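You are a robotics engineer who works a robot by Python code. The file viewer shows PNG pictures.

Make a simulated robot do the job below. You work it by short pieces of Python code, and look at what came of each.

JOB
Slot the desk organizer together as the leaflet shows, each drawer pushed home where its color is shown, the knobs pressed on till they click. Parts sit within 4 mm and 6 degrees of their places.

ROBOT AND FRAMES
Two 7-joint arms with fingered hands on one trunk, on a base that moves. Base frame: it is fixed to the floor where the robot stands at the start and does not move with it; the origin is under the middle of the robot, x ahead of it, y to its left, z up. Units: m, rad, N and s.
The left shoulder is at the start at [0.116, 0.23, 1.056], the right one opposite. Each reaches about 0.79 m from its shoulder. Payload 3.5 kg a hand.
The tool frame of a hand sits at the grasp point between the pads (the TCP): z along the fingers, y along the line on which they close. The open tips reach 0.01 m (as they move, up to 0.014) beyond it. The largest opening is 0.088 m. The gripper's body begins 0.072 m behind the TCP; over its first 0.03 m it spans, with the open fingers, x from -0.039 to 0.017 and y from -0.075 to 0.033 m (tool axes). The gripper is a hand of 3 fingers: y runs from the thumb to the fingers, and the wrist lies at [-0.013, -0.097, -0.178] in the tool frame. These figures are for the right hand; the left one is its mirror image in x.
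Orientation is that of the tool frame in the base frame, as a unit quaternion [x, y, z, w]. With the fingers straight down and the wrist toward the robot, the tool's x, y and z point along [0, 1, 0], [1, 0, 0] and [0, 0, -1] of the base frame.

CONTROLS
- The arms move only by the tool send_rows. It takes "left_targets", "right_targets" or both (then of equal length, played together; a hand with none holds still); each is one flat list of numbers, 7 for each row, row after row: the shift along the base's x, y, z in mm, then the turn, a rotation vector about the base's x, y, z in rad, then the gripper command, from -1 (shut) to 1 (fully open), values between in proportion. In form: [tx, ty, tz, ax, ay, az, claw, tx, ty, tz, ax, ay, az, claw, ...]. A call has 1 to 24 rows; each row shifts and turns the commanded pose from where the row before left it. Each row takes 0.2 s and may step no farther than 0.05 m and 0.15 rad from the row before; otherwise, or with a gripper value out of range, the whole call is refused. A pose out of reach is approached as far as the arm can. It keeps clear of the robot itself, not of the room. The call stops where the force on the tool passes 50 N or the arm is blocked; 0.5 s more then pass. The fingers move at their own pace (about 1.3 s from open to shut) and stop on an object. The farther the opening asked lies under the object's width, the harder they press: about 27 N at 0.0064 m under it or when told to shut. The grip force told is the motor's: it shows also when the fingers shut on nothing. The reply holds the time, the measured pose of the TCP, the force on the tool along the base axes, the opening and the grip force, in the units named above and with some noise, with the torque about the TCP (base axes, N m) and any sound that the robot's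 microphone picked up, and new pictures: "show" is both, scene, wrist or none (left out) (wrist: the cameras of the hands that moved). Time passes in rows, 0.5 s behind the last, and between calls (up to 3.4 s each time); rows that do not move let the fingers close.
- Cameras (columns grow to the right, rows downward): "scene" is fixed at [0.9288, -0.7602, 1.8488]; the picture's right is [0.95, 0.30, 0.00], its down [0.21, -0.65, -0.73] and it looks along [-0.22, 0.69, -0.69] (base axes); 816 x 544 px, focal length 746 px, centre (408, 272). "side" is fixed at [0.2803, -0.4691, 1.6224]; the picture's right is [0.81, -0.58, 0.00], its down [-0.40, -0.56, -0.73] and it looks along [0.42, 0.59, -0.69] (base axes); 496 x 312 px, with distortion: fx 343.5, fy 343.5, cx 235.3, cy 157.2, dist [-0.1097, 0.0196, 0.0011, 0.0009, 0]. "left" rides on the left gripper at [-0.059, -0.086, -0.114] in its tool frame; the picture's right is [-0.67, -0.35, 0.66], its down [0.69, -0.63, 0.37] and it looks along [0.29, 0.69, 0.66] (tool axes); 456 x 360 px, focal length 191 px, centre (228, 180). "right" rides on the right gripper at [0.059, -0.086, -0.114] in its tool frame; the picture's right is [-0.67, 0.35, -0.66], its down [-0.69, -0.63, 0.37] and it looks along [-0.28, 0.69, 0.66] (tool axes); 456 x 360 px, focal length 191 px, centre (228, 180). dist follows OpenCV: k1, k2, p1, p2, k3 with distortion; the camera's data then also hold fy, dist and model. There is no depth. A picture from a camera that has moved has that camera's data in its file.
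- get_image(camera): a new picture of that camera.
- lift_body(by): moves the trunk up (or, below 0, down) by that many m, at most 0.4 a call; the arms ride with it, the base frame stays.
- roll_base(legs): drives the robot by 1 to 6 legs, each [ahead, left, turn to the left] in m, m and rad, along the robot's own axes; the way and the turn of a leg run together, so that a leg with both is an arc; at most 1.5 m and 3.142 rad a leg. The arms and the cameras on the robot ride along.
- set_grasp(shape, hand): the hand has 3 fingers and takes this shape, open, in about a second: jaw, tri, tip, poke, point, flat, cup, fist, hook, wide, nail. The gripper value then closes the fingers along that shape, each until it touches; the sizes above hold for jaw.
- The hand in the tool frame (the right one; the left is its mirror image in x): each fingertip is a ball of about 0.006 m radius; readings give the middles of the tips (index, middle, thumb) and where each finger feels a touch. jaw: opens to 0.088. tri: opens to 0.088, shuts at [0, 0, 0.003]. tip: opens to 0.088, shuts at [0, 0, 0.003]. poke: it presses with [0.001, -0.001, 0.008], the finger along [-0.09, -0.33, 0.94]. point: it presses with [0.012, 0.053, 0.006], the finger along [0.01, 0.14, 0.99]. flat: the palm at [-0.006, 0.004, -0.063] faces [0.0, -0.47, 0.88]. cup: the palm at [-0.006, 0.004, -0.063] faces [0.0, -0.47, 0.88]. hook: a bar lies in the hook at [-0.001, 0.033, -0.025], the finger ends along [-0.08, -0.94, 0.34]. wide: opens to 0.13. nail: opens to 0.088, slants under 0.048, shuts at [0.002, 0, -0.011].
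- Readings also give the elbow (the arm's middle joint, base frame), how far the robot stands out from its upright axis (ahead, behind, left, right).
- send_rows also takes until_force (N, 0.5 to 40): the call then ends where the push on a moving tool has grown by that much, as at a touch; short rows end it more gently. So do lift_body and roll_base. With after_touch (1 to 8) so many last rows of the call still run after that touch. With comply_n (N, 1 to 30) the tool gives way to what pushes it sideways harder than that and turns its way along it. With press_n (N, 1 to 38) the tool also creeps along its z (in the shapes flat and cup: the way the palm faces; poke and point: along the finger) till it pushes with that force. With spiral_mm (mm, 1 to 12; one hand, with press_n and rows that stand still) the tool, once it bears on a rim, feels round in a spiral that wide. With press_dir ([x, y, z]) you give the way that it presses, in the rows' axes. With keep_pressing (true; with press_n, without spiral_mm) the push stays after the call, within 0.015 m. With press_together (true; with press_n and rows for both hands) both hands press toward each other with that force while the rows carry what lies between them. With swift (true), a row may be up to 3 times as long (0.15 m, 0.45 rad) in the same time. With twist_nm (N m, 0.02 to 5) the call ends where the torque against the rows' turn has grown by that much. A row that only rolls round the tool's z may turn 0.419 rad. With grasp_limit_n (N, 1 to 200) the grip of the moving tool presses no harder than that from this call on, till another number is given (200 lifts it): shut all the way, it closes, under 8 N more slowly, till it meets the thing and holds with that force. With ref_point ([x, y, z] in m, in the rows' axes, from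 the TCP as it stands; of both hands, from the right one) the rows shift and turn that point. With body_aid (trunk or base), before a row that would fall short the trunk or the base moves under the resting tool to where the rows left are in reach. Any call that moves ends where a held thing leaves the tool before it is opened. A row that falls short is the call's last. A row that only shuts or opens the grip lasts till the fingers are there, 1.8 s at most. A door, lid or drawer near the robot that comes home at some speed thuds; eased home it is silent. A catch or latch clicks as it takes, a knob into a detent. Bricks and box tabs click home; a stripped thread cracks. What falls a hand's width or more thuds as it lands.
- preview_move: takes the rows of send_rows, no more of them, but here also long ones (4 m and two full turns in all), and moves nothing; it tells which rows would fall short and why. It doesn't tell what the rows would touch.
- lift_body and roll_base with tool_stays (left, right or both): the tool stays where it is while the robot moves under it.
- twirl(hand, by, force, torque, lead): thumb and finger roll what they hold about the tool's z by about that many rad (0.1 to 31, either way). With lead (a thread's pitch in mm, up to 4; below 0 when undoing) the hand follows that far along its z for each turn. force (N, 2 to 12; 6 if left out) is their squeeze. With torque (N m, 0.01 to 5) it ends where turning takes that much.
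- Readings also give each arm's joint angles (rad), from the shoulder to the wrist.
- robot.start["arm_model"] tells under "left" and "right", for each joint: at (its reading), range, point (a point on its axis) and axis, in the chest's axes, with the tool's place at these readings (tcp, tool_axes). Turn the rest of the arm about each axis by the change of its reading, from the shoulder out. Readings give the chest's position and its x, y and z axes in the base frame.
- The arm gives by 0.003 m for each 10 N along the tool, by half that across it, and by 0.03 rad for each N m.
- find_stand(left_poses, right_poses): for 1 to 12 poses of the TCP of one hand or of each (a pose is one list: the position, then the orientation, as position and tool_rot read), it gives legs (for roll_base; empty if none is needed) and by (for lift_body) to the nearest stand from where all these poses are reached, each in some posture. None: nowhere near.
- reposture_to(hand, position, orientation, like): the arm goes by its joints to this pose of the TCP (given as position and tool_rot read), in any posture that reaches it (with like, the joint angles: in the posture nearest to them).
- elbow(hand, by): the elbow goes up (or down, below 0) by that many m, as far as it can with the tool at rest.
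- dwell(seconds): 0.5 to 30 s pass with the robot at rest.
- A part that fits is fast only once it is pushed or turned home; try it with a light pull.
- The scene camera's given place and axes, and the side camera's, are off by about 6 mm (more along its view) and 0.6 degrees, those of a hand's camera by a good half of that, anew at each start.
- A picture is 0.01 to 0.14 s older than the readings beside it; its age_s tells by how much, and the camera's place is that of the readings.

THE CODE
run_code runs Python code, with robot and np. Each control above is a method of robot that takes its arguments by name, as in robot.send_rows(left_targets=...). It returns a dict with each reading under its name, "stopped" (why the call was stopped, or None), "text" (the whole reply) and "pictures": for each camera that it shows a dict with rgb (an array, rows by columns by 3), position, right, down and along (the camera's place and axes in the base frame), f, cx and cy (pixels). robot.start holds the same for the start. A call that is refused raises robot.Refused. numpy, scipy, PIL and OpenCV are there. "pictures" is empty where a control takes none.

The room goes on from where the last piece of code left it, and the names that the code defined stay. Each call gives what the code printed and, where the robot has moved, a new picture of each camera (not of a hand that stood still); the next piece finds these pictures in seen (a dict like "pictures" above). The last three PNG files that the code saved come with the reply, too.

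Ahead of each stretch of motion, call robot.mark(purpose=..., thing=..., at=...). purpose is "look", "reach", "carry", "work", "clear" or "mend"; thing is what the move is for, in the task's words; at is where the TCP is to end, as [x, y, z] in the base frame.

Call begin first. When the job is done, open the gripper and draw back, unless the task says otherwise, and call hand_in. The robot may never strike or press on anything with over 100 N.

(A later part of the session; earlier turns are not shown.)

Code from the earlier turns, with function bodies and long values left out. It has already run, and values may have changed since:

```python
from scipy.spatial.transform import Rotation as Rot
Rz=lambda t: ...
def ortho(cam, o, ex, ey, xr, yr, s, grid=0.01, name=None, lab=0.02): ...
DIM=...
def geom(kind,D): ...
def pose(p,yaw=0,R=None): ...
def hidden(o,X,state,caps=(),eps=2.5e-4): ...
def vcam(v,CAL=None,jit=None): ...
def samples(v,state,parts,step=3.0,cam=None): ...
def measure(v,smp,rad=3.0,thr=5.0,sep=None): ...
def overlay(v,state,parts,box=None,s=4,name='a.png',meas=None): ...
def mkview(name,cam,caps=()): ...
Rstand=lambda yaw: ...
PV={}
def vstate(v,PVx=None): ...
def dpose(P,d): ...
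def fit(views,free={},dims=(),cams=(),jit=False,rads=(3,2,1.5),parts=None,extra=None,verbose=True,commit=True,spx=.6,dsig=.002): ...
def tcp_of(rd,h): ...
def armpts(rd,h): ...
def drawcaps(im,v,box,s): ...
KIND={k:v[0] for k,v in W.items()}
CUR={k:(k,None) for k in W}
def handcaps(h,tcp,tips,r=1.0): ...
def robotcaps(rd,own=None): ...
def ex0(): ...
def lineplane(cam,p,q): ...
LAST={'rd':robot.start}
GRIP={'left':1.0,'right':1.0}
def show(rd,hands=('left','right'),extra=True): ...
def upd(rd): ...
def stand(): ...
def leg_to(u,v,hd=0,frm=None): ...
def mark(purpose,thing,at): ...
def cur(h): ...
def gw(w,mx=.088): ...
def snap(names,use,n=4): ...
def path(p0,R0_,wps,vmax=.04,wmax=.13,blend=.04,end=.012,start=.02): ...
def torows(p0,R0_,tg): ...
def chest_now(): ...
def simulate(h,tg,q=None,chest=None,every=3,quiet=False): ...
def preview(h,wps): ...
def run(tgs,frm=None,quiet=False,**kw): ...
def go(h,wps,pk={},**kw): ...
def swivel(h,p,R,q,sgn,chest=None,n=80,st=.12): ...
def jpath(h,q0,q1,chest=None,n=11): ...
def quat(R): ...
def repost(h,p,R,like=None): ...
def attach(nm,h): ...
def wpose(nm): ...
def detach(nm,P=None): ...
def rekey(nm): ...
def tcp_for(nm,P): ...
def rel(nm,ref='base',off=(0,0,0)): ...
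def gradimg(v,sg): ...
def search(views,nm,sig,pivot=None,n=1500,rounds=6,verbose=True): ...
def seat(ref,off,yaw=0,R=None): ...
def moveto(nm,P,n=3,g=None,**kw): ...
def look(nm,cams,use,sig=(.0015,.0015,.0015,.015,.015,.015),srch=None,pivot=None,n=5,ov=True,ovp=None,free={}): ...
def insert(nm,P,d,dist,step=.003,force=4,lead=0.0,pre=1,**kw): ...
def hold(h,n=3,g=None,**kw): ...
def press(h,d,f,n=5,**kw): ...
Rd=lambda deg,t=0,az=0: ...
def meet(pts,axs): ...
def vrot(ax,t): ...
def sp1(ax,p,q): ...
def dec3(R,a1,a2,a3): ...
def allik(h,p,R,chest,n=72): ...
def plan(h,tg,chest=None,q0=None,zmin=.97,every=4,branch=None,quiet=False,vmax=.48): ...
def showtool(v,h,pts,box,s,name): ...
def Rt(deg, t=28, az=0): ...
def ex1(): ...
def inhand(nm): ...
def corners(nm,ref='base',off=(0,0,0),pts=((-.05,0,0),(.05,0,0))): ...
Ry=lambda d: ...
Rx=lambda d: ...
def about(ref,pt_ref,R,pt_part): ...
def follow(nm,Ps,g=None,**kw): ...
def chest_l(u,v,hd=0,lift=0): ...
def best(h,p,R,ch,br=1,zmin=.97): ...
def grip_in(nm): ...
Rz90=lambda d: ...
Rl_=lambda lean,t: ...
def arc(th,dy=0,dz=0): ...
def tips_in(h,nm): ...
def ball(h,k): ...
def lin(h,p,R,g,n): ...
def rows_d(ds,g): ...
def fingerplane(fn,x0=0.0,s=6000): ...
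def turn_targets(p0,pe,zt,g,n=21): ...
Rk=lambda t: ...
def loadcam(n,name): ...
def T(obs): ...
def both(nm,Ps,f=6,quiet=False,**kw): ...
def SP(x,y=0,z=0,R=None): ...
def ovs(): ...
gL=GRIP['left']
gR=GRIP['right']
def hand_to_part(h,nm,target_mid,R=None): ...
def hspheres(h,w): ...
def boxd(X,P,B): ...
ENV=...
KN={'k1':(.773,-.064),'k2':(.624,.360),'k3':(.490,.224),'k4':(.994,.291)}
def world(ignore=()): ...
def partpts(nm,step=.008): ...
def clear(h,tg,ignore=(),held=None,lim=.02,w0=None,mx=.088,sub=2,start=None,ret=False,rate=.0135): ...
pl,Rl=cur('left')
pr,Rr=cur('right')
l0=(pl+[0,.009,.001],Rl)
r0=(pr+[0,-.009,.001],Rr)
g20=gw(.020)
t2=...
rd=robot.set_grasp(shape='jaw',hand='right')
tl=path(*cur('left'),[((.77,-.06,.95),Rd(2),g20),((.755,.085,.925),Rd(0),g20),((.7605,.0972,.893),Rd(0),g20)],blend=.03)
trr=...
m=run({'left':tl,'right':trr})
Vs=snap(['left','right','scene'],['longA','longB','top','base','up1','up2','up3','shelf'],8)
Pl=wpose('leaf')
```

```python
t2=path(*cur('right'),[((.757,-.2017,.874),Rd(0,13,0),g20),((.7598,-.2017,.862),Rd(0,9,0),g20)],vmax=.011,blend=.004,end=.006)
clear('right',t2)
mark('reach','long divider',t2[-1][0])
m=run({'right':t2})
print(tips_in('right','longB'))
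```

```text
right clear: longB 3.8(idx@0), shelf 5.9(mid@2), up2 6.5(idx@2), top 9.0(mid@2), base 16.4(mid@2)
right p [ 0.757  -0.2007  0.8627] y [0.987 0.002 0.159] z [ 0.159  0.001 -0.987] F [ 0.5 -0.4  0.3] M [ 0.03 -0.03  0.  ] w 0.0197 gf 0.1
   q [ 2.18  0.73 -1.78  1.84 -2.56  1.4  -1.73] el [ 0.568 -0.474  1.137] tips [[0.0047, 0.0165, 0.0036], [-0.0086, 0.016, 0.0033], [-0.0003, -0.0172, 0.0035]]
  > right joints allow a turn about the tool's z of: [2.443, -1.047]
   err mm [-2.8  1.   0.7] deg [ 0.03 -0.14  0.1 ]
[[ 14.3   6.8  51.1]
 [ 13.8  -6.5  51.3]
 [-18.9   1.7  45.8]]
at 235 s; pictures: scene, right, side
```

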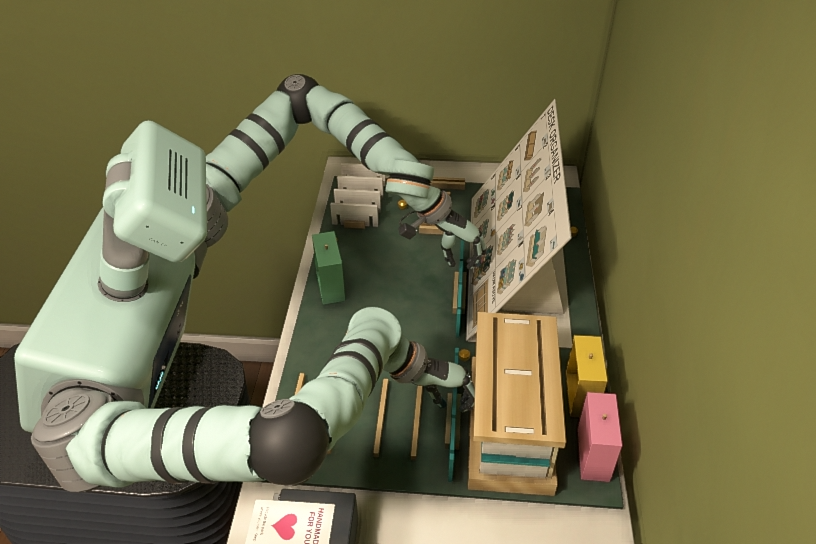

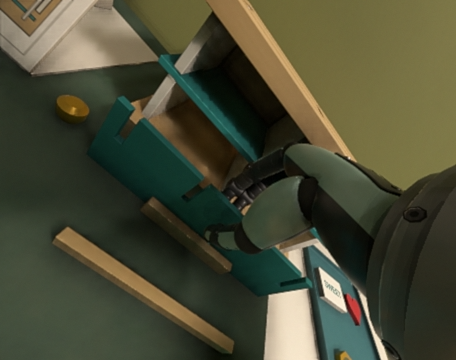

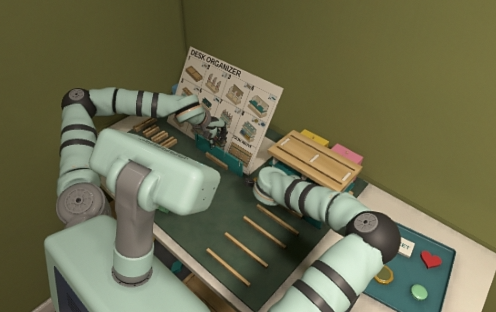

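```python
gP=gw(.0008)
pt=np.array([.7598,-.2019,.8622]); Rt1=Rd(0,7,0)
tg=[(pt,Rt1,gw(.010)),(pt,Rt1,gP),(pt,Rt1,gP),(pt,Rt1,gP)]
clear('right',tg)
m=run({'right':tg})
print(tips_in('right','longB'),m['right_touch'])
```

```text
right clear: longB -3.8(thumb@1), shelf 7.2(mid@0), top 7.4(mid@0), up2 7.8(idx@0), base 18.3(mid@0)
right p [ 0.7611 -0.2024  0.8634] y [0.992 0.004 0.124] z [ 0.124  0.006 -0.992] F [0.6 0.1 0.5] M [-0.01 -0.03 -0.02] w 0.002 gf 10.7
   q [ 2.17  0.73 -1.76  1.8  -2.5   1.38 -1.78] el [ 0.567 -0.475  1.135] tips [[0.0045, 0.0058, 0.0048], [-0.0093, 0.0065, 0.0024], [-0.0001, -0.0084, 0.0022]]
  > left_mean force: [-0.22, -0.19, -0.22]
  > right_mean force: [-0.08, 0.1, -0.3]
  > right_touch: [[0.0041, 0.0019, 0.0034], [-0.0093, 0.0012, 0.0016], [0.0003, -0.0033, 0.0034]]
  > right joints allow a turn about the tool's z of: [2.094, -0.873]
   err mm [ 1.3 -0.5  1.2] deg [ 0.31 -0.12  0.26]
[[ 8.   4.9 48.7]
 [ 8.4 -8.9 51.1]
 [-6.4  0.2 49.5]] [[0.0041, 0.0019, 0.0034], [-0.0093, 0.0012, 0.0016], [0.0003, -0.0033, 0.0034]]
at 237 s; pictures: scene, right, side
```

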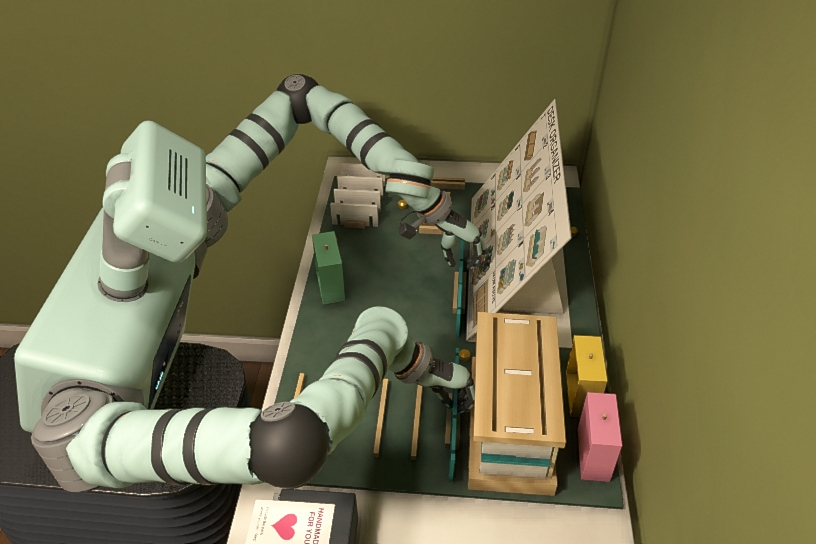

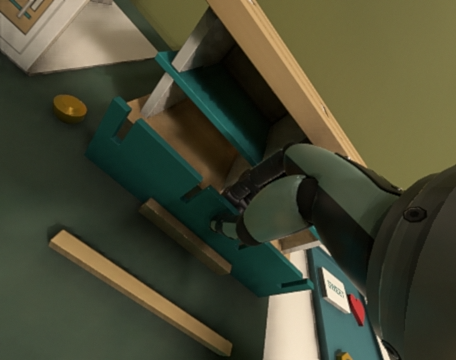

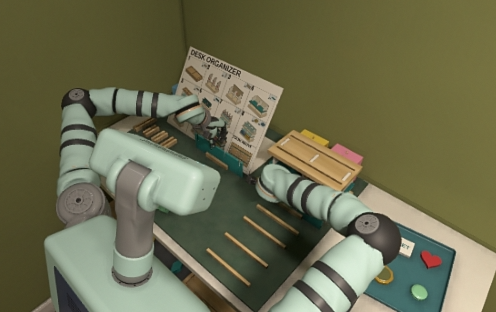

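```python
attach('longB','right'); grip_in('longB')
p,R=cur('right'); PT=wpose('top'); GD=.0074
R9=Rd(0,9,0)
tg=[(p+[0,0,.005],R,gP),(p+[-.0005,0,.012],Rd(0,8,0),gP),(p+[-.0015,0,.019],R9,gP)]
Ph=seat('top',(.035,0,.018)); ph,Rh=tcp_for('longB',Ph)
tg+=path(tg[-1][0],R9,[((.742,-.202,.895),R9,gP),((.742,-.202,.975),R9,gP),((.76,-.203,1.035),Rh,gP),(ph+[-.02,0,.008],Rh,gP),(ph,Rh,gP)],vmax=.03,blend=.02,start=.012,end=.008)
print(len(tg),ph); simulate('right',tg,every=4); clear('right',tg,held='longB')
mark('carry','long divider',tcp_for('longB',seat('top',(.035,0,-GD)))[0])
m=run({'right':tg}); print(m['right_touch'])
```

```text
TCP in part mm [ 1.6  0.4 52.7] part axes z [0.003 0.    1.   ]
15 [ 0.8893 -0.2041  1.0263]
0 ok [ 0.761 -0.202  0.868] q [ 2.17  0.73 -1.76  1.79 -2.49  1.37 -1.79] el [ 0.57 -0.47  1.14] wr [ 0.64 -0.22  1.03]
4 ok [ 0.742 -0.202  0.911] q [ 2.27  0.77 -1.74  1.87 -2.46  1.45 -1.8 ] el [ 0.56 -0.48  1.17] wr [ 0.62 -0.21  1.07]
8 ok [ 0.758 -0.203  1.023] q [ 2.43  0.82 -1.66  1.68 -2.19  1.49 -2.12] el [ 0.53 -0.48  1.21] wr [ 0.64 -0.22  1.19]
12 ok [ 0.864 -0.204  1.033] q [ 2.32  0.63 -1.65  1.13 -2.08  1.37 -2.45] el [ 0.56 -0.43  1.18] wr [ 0.74 -0.22  1.2 ]
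14 ok [ 0.889 -0.204  1.026] q [ 2.29  0.56 -1.64  0.96 -2.05  1.33 -2.54] el [ 0.56 -0.42  1.16] wr [ 0.77 -0.22  1.19]
right clear: holdB* -5.7(held@0), table* 2.5(held@0), top 2.6(mid@1), up2 8.7(idx@0), shelf 8.8(mid@0), top* 18.0(held@14), k1* 19.0(held@0)
right p [ 0.8895 -0.2043  1.0242] y [0.993 0.001 0.122] z [ 0.122 -0.001 -0.993] F [ 0.2  0.5 -0.6] M [ 0.02 -0.01  0.02] w 0.002 gf 9.7
   q [ 2.3   0.57 -1.65  0.97 -2.04  1.34 -2.54] el [ 0.563 -0.416  1.166] tips [[0.0052, 0.0052, 0.0034], [-0.0105, 0.0072, 0.0029], [-0.0001, -0.0084, 0.0022]]
  > right_touch: [[0.0045, 0.0018, 0.0028], [-0.0098, 0.0024, 0.0014], [0.0003, -0.0039, 0.004]]
  > right joints allow a turn about the tool's z of: [0.524, -0.349]
   err mm [ 0.2 -0.1 -2.1] deg [-0.41  0.33 -0.01]
[[0.0045, 0.0018, 0.0028], [-0.0098, 0.0024, 0.0014], [0.0003, -0.0039, 0.004]]
at 240 s; pictures: scene, right, side
```

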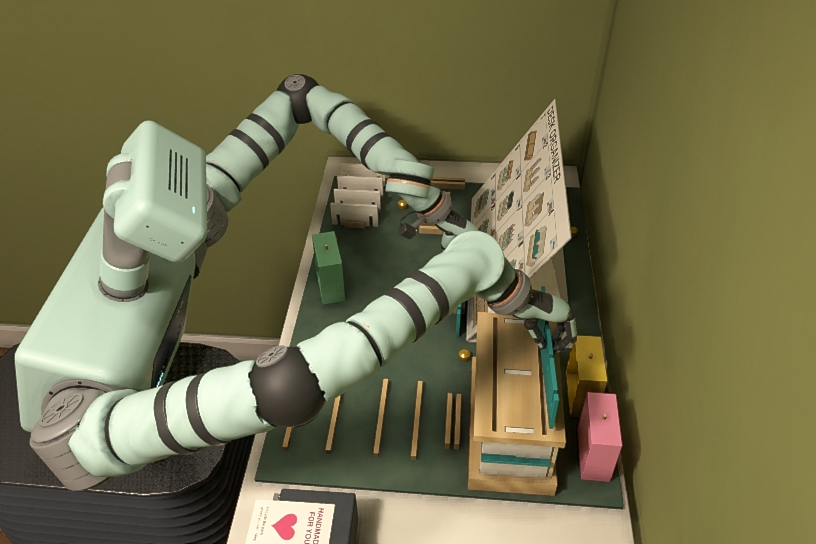

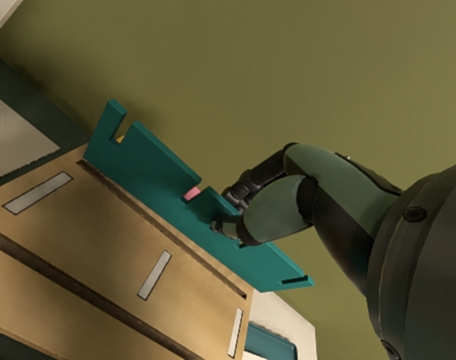

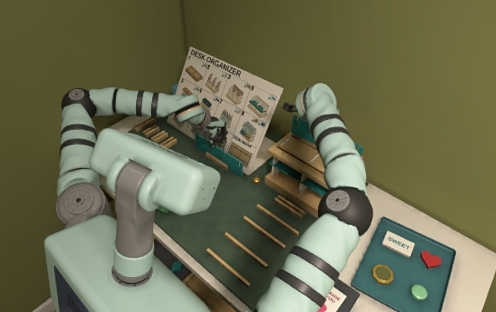

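```python
rekey('top')
Vs=look('longB',['right','scene','side'],['longB','top','base'],sig=(.002,.002,.002,.03,.03,.03),srch=(.0015,.001,.001,.06,.03,.03),pivot=(0,0,.05),free={CUR['top'][0]:(.0007,.0007,.0007,.001,.001,.002)},n=5)
rel('longB','top',(.035,0,0)); corners('longB','top',(.035,0,0),((0,-.1097,0),(0,.1097,0))); grip_in('longB')
```

```text
search longB 392.5 -> 652.9 [-0.5  2.3 -0.8 -0.7 -0.5 -2.2]
views: [('right', 668, 0.16), ('scene', 396, 0.2), ('side', 97, 0.13)]
longB#142 [-0.0019 -0.0056  0.051 ] rv [-126.4 -122.1   -7.9] moved [-0.1 -0.2 -0.3 -0.   0.2 -0.2] sd [0.3 0.2 0.3 0.2 0.1 0.1]
top#141 [ 0.8528 -0.204   0.9552] rv [ 0.  -0.  -0.3] moved [ 0.1  0.3 -0.4  0.  -0.  -0.1] sd [0.1 0.2 0.3 0.1 0.1 0.1]
longB in top mm [ 2.39 -1.99 17.66] deg [-0.98 -0.44  2.34]
   corners [array([   6.9, -111.6,   19.6]), array([ -2.1, 107.6,  15.8])]
   TCP in part mm [-0.2  1.1 51.4] part axes z [-0.008  0.016  1.   ]
at 240 s; pictures: a.png, b.png, c.png
```

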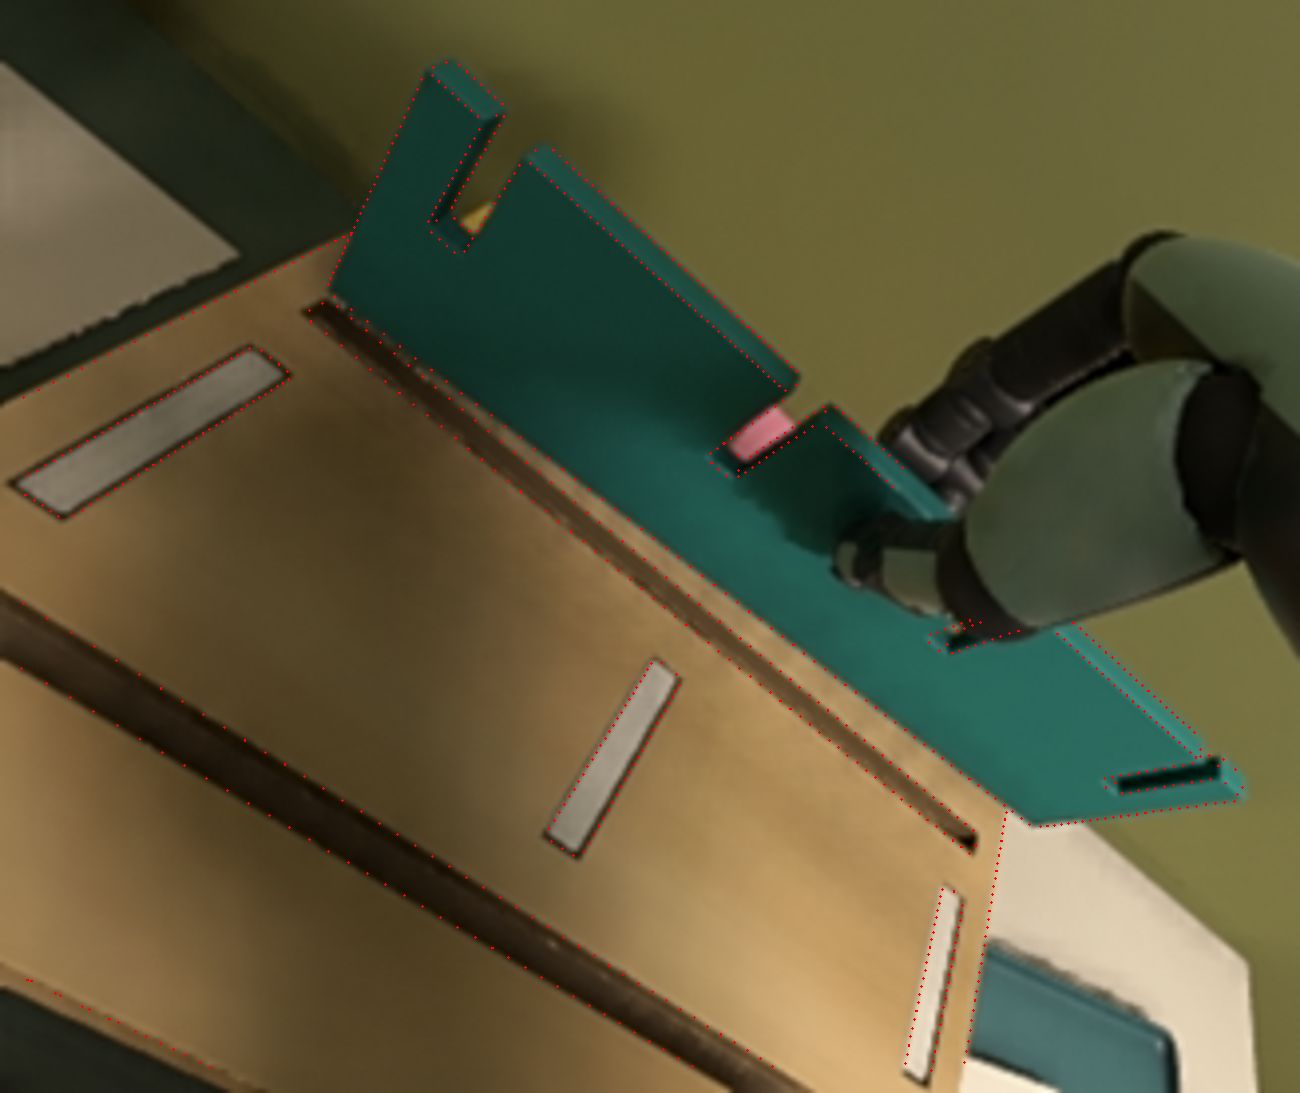

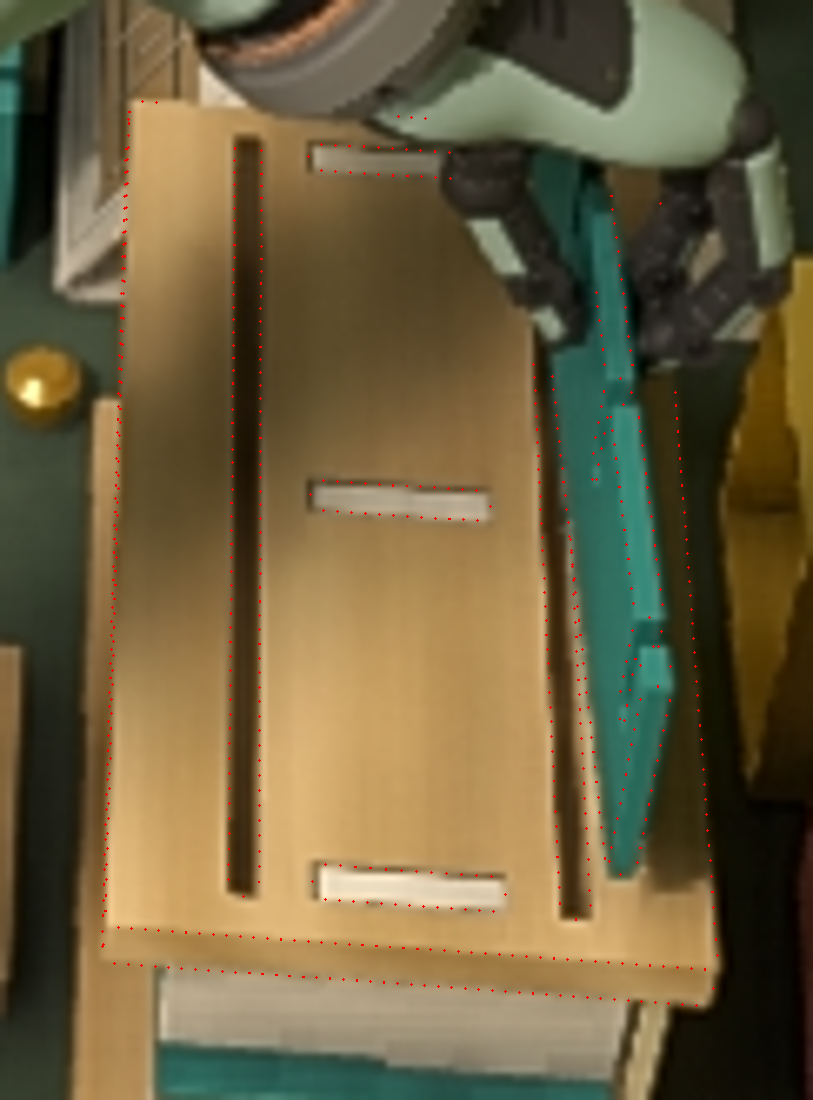

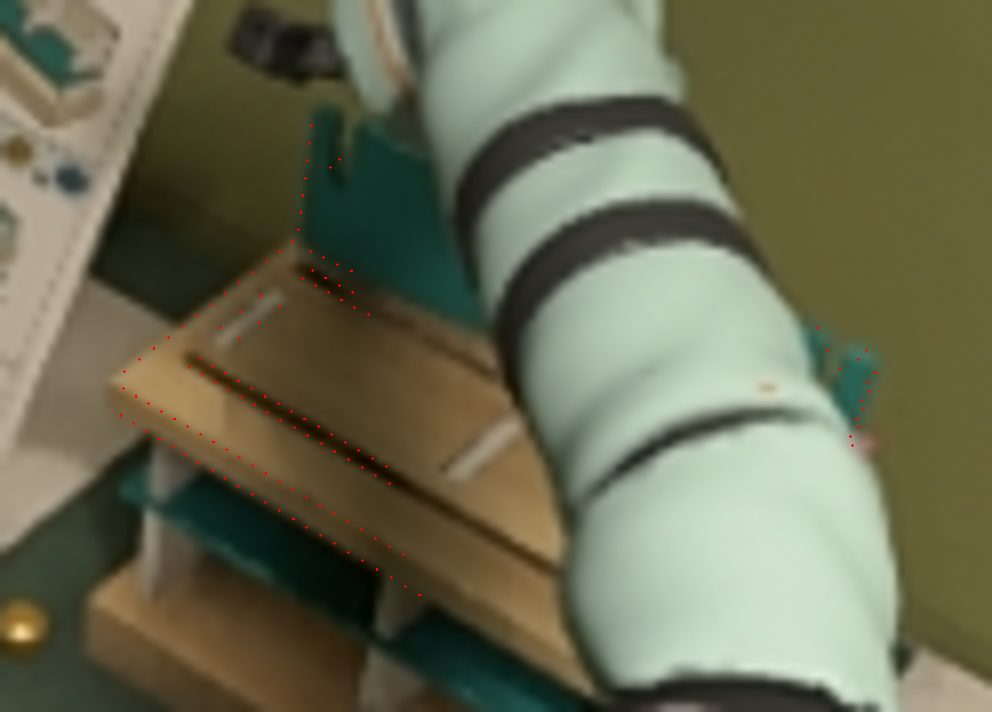

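```python
LC=np.array([0,DIM['lL']/2,0])
def lpose(gx,dy,z,tilt,dx=0,yaw=0,sgn=1): return about('top',(gx+dx,sgn*(LC[1]+dy),z),Rz(np.radians(yaw))@Rx(-tilt*sgn),LC*sgn)
def lrep(nm,gx):
    rel(nm,'top',(gx,0,0)); corners(nm,'top',(gx,0,0),(-LC,LC))
m=moveto('longB',lpose(.035,-.002,.003,1.5),n=3)
Vs=look('longB',['right','scene'],['longB','top','base'],sig=(.001,.001,.001,.015,.015,.015),srch=(.0007,.0007,.0007,.015,.01,.015),pivot=(0,0,.05),n=5)
lrep('longB',.035)
```

```text
right p [ 0.8894 -0.2037  1.0139] y [ 0.992 -0.042  0.121] z [ 0.12  -0.015 -0.993] F [-0.9  0.6 -0.4] M [0.03 0.   0.02] w 0.002 gf 9.8
   q [ 2.3   0.55 -1.68  0.98 -2.06  1.36 -2.48] el [ 0.561 -0.41   1.164] tips [[0.0052, 0.0052, 0.0034], [-0.0105, 0.0072, 0.0029], [-0.0001, -0.0084, 0.0022]]
  > right_touch: [[0.0054, 0.0017, 0.0035], [-0.0097, 0.0035, 0.0022], [-0.0001, -0.004, 0.0029]]
  > right joints allow a turn about the tool's z of: [0.524, -0.349]
   err mm [1.8 0.  1.5] deg [ 0.02 -0.35 -0.21]
search longB 356.0 -> 580.1 [ 1.4 -1.4  1.   0.4 -0.2  0.2]
views: [('right', 619, 0.19), ('scene', 346, 0.2)]
longB#143 [-0.0009 -0.0074  0.0512] rv [-126.4 -122.1   -8.1] moved [-0.3  0.  -0.7 -0.3  0.1 -0.2] sd [0.1 0.2 0.2 0.2 0.1 0.1]
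longB in top mm [ 0.45 -0.9   6.96] deg [-1.57 -0.26 -0.26]
   corners [array([  -0.1, -110.6,   10. ]), array([  1. , 108.8,   4. ])]
at 242 s; pictures: scene, right, side, a.png, b.png
```

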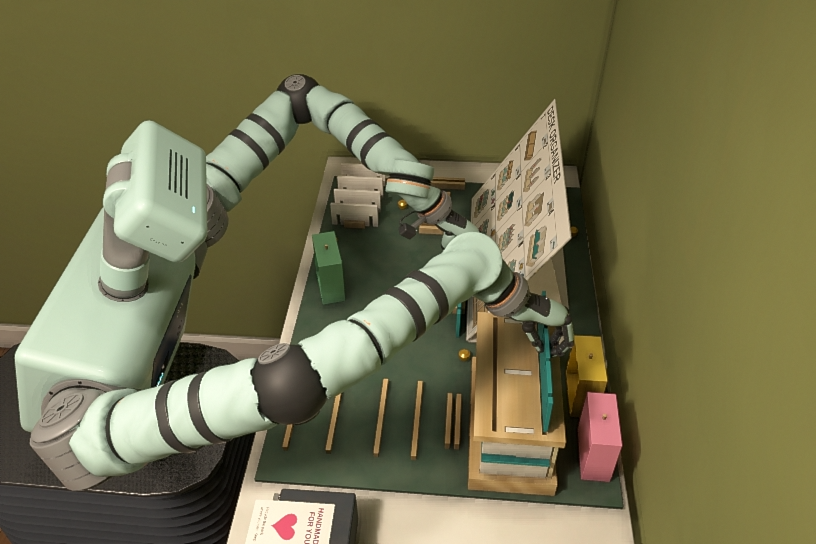

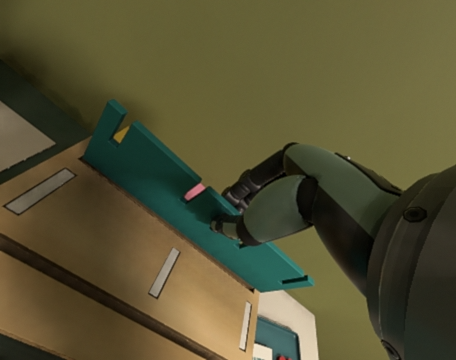

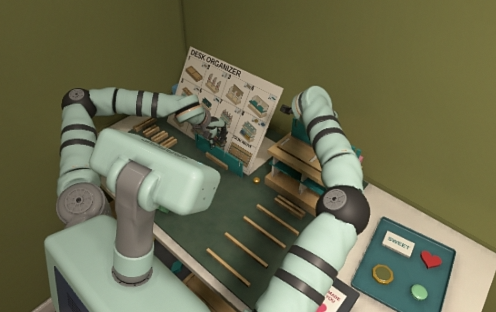

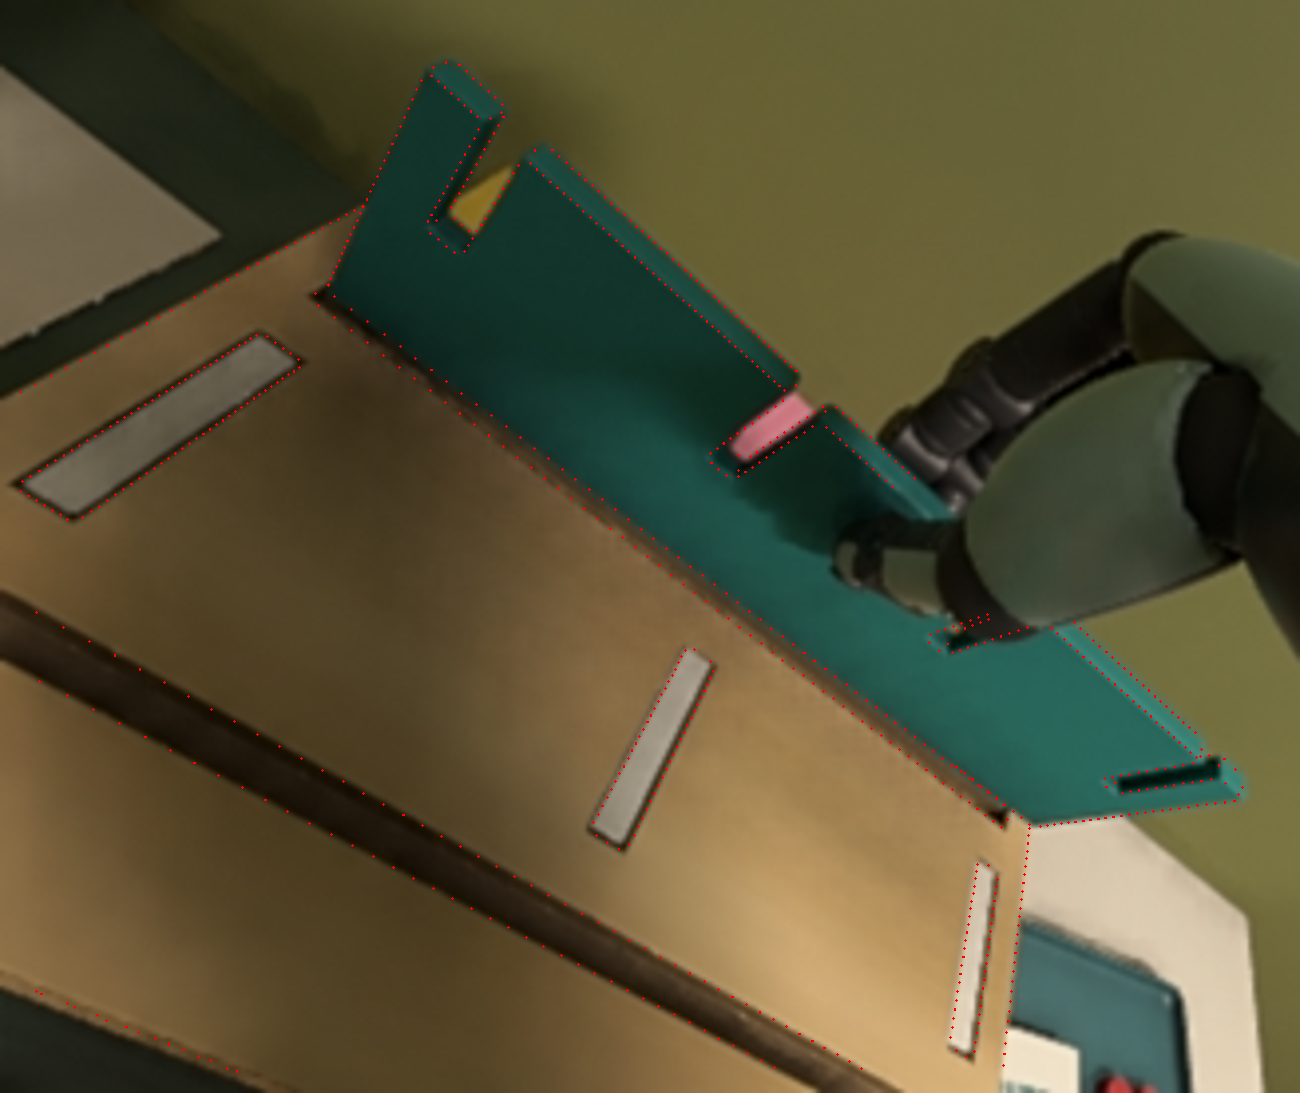

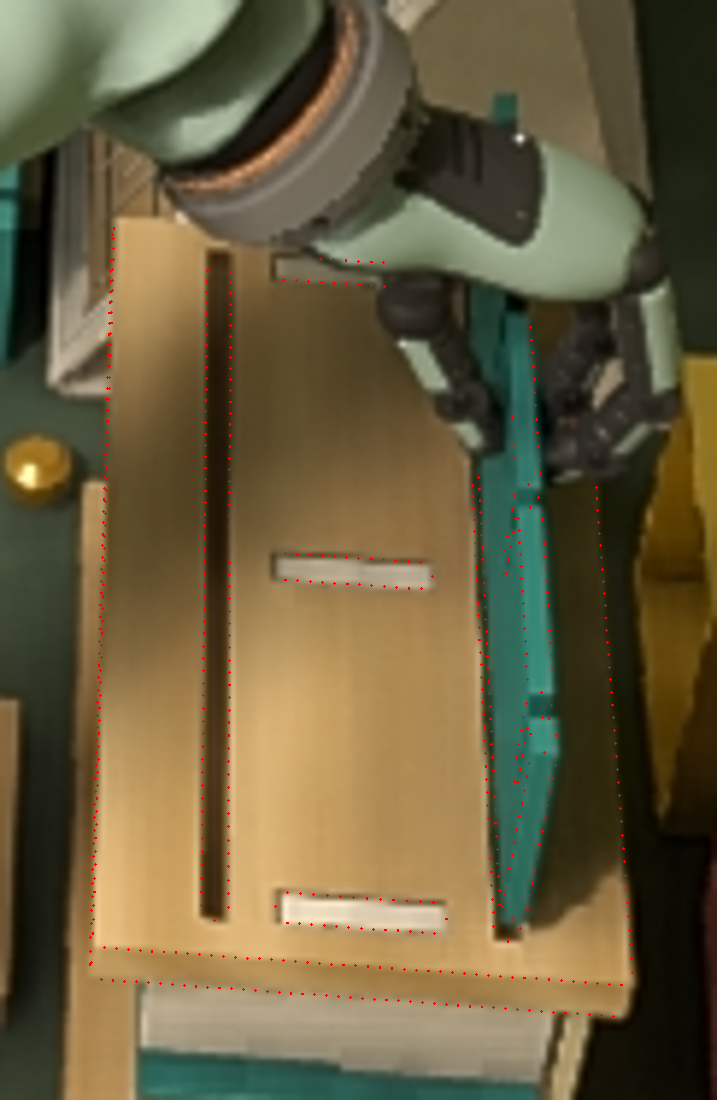

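```python
m=follow('longB',[lpose(.035,-.0015,z,1.5) for z in (.003,.0015,0,-.0015,-.003)])
Vs=look('longB',['right','scene'],['longB','top','base'],sig=(.001,.001,.001,.015,.015,.015),srch=(.0007,.0007,.001,.015,.015,.015),pivot=(0,0,.05),n=5)
lrep('longB',.035)
```

```text
right p [ 0.8876 -0.2042  1.0063] y [ 0.993 -0.034  0.111] z [ 0.111 -0.012 -0.994] F [-0.3 -0.  -1.4] M [-0.02  0.   -0.01] w 0.002 gf 10.1
   q [ 2.29  0.56 -1.68  1.   -2.06  1.35 -2.48] el [ 0.565 -0.414  1.159] tips [[0.0052, 0.0052, 0.0034], [-0.0105, 0.0072, 0.0029], [-0.0001, -0.0084, 0.0022]]
  > right_touch: [[0.0056, 0.0019, 0.0027], [-0.0093, 0.0026, 0.0022], [-0.0002, -0.0043, 0.0033]]
  > right joints allow a turn about the tool's z of: [0.524, -0.349]
   err mm [-1.6  0.2 -0.5] deg [0.05 0.29 0.23]
search longB 341.8 -> 560.9 [ 0.2  1.9 -0.3 -0.9  0.5  0.6]
views: [('right', 517, 0.28), ('scene', 334, 0.2)]
longB#144 [-0.0009 -0.0052  0.0507] rv [-126.1 -123.    -6.4] moved [-0.7 -0.6 -0.4 -0.2 -0.  -0. ] sd [0.1 0.3 0.2 0.3 0.1 0.1]
longB in top mm [ 0.2  -1.29  0.15] deg [-0.91 -0.8  -0.28]
   corners [array([  -0.3, -111. ,    1.9]), array([  0.7, 108.4,  -1.6])]
at 243 s; pictures: scene, right, side, a.png, b.png
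```

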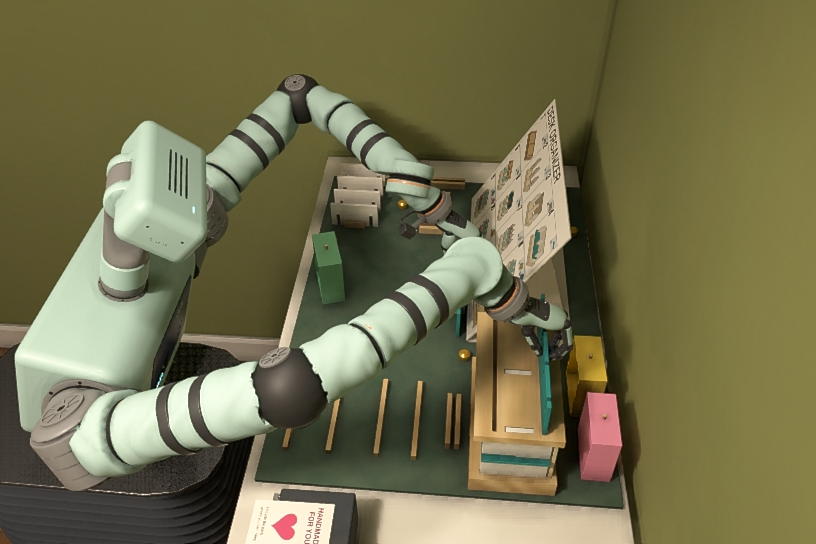

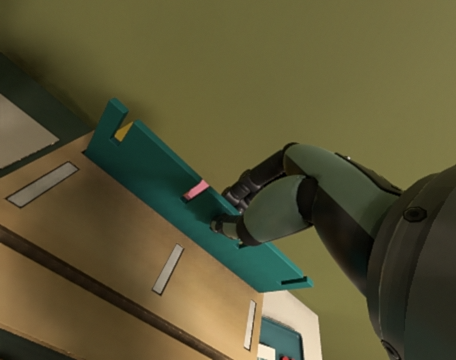

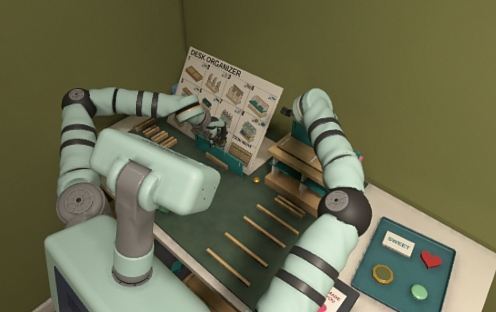

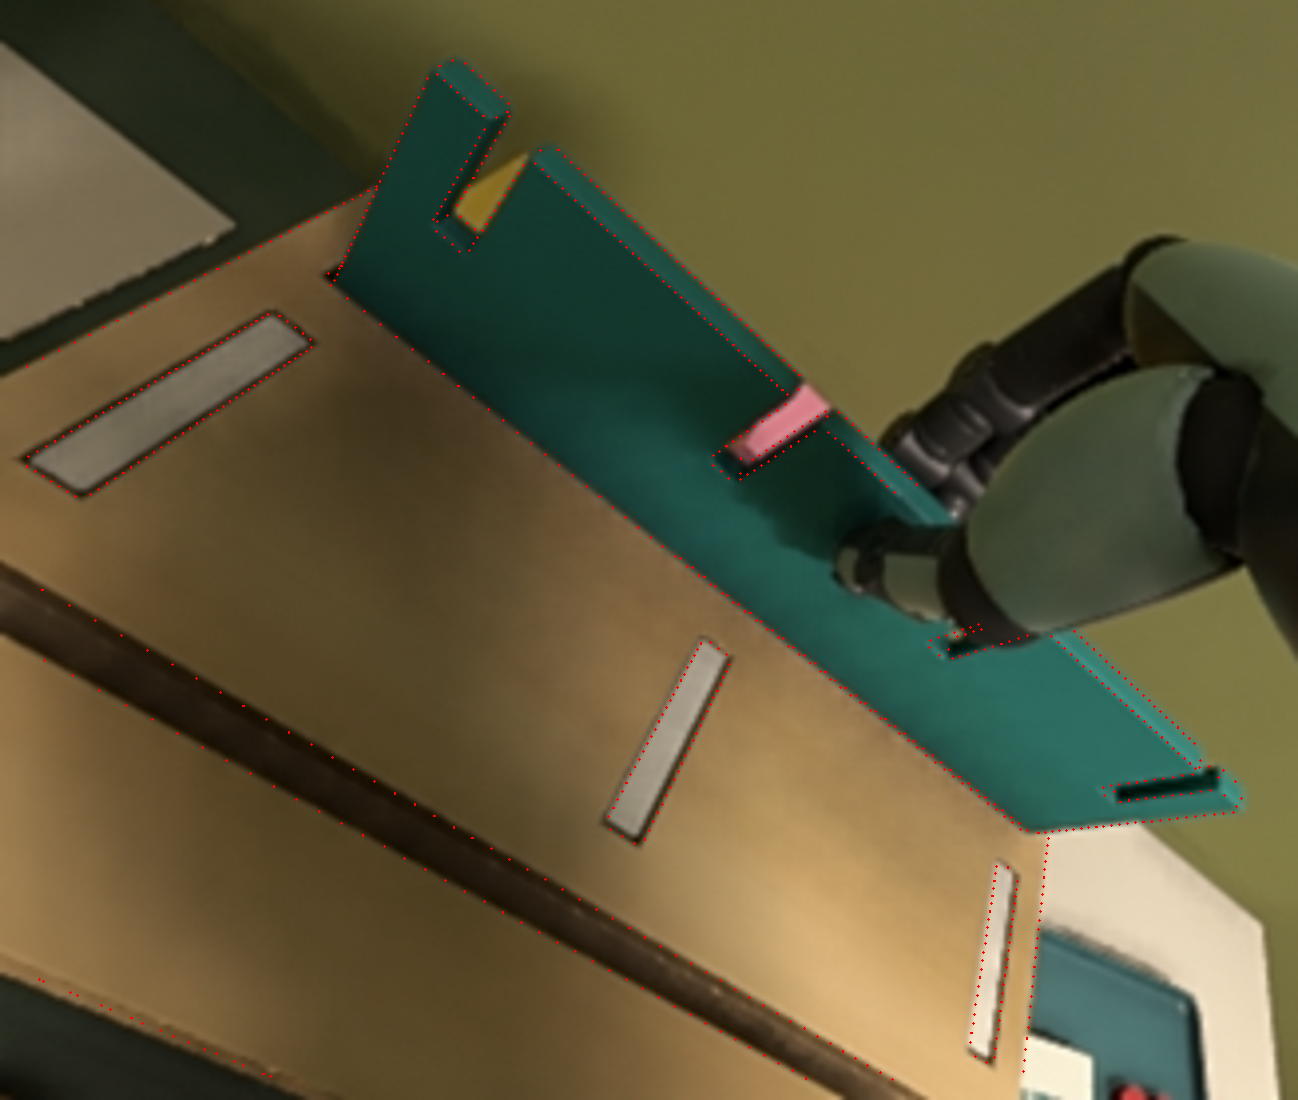

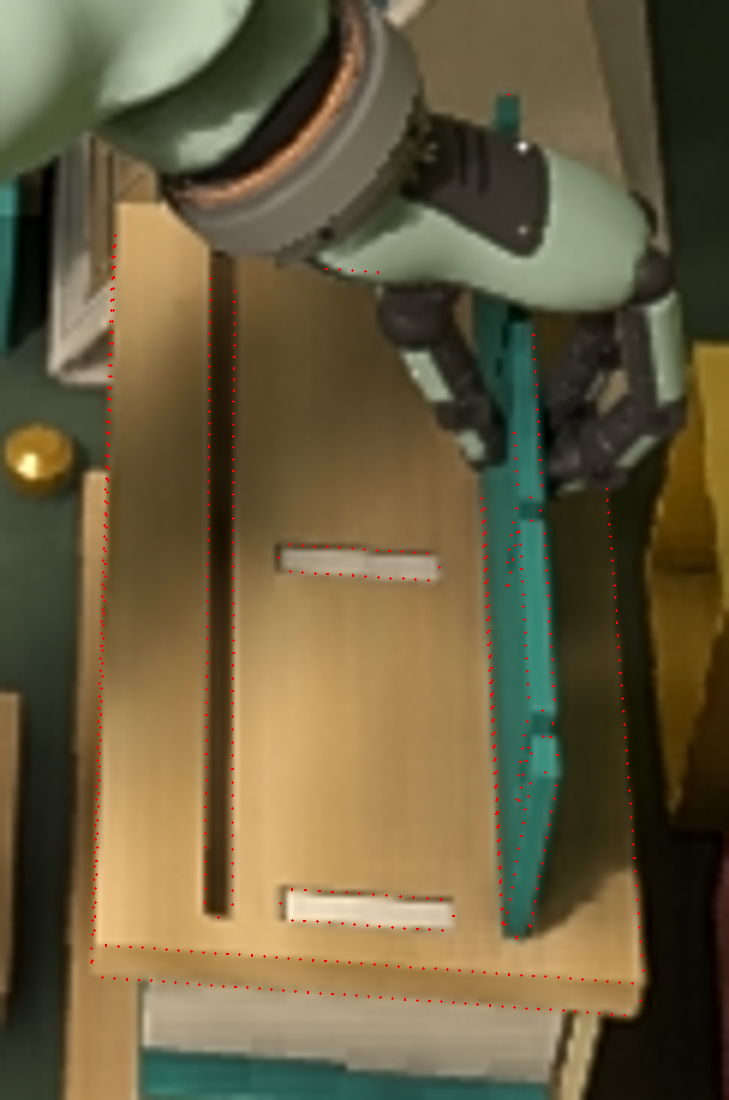

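```python
Ps=[lpose(.035,-.0005,-.002,1.1),lpose(.035,.0003,-.0024,1.1),lpose(.035,.0003,-.003,.7),lpose(.035,.0002,-.0035,.3),lpose(.035,0,-.0045,0)]
m=follow('longB',Ps)
Vs=look('longB',['right','scene'],['longB','top','base'],sig=(.001,.001,.001,.015,.015,.015),srch=(.0007,.0007,.0015,.015,.015,.015),pivot=(0,0,.05),n=5)
lrep('longB',.035)
```

```text
right p [ 0.8892 -0.2031  1.003 ] y [ 0.995 -0.036  0.097] z [ 0.097  0.002 -0.995] F [0.9 0.8 1.1] M [-0.01 -0.01 -0.01] w 0.002 gf 9.7
   q [ 2.28  0.56 -1.67  0.99 -2.05  1.34 -2.48] el [ 0.563 -0.416  1.158] tips [[0.0052, 0.0052, 0.0034], [-0.0089, 0.0071, 0.0034], [-0.0001, -0.0084, 0.0022]]
  > right_touch: [[0.0051, 0.0026, 0.003], [-0.0097, 0.0029, 0.0015], [0.0001, -0.0038, 0.0026]]
  > right joints allow a turn about the tool's z of: [0.524, -0.349]
   err mm [1.  0.6 1.3] deg [-0.08  0.01 -0.33]
search longB 283.0 -> 454.3 [-1.  -0.6 -0.8 -0.7 -2.2 -0.4]
views: [('right', 544, 0.2), ('scene', 343, 0.19)]
longB#145 [-0.0039 -0.006   0.0501] rv [-127.8 -123.8   -8.5] moved [-0.  -0.8  0.3  0.3  0.1 -0.1] sd [0.1 0.3 0.2 0.3 0.1 0.1]
longB in top mm [ 0.12 -2.43 -2.71] deg [-2.31 -0.33 -0.03]
   corners [array([   0. , -112.1,    1.7]), array([  0.2, 107.2,  -7.1])]
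at 244 s; pictures: scene, right, side, a.png, b.png
```

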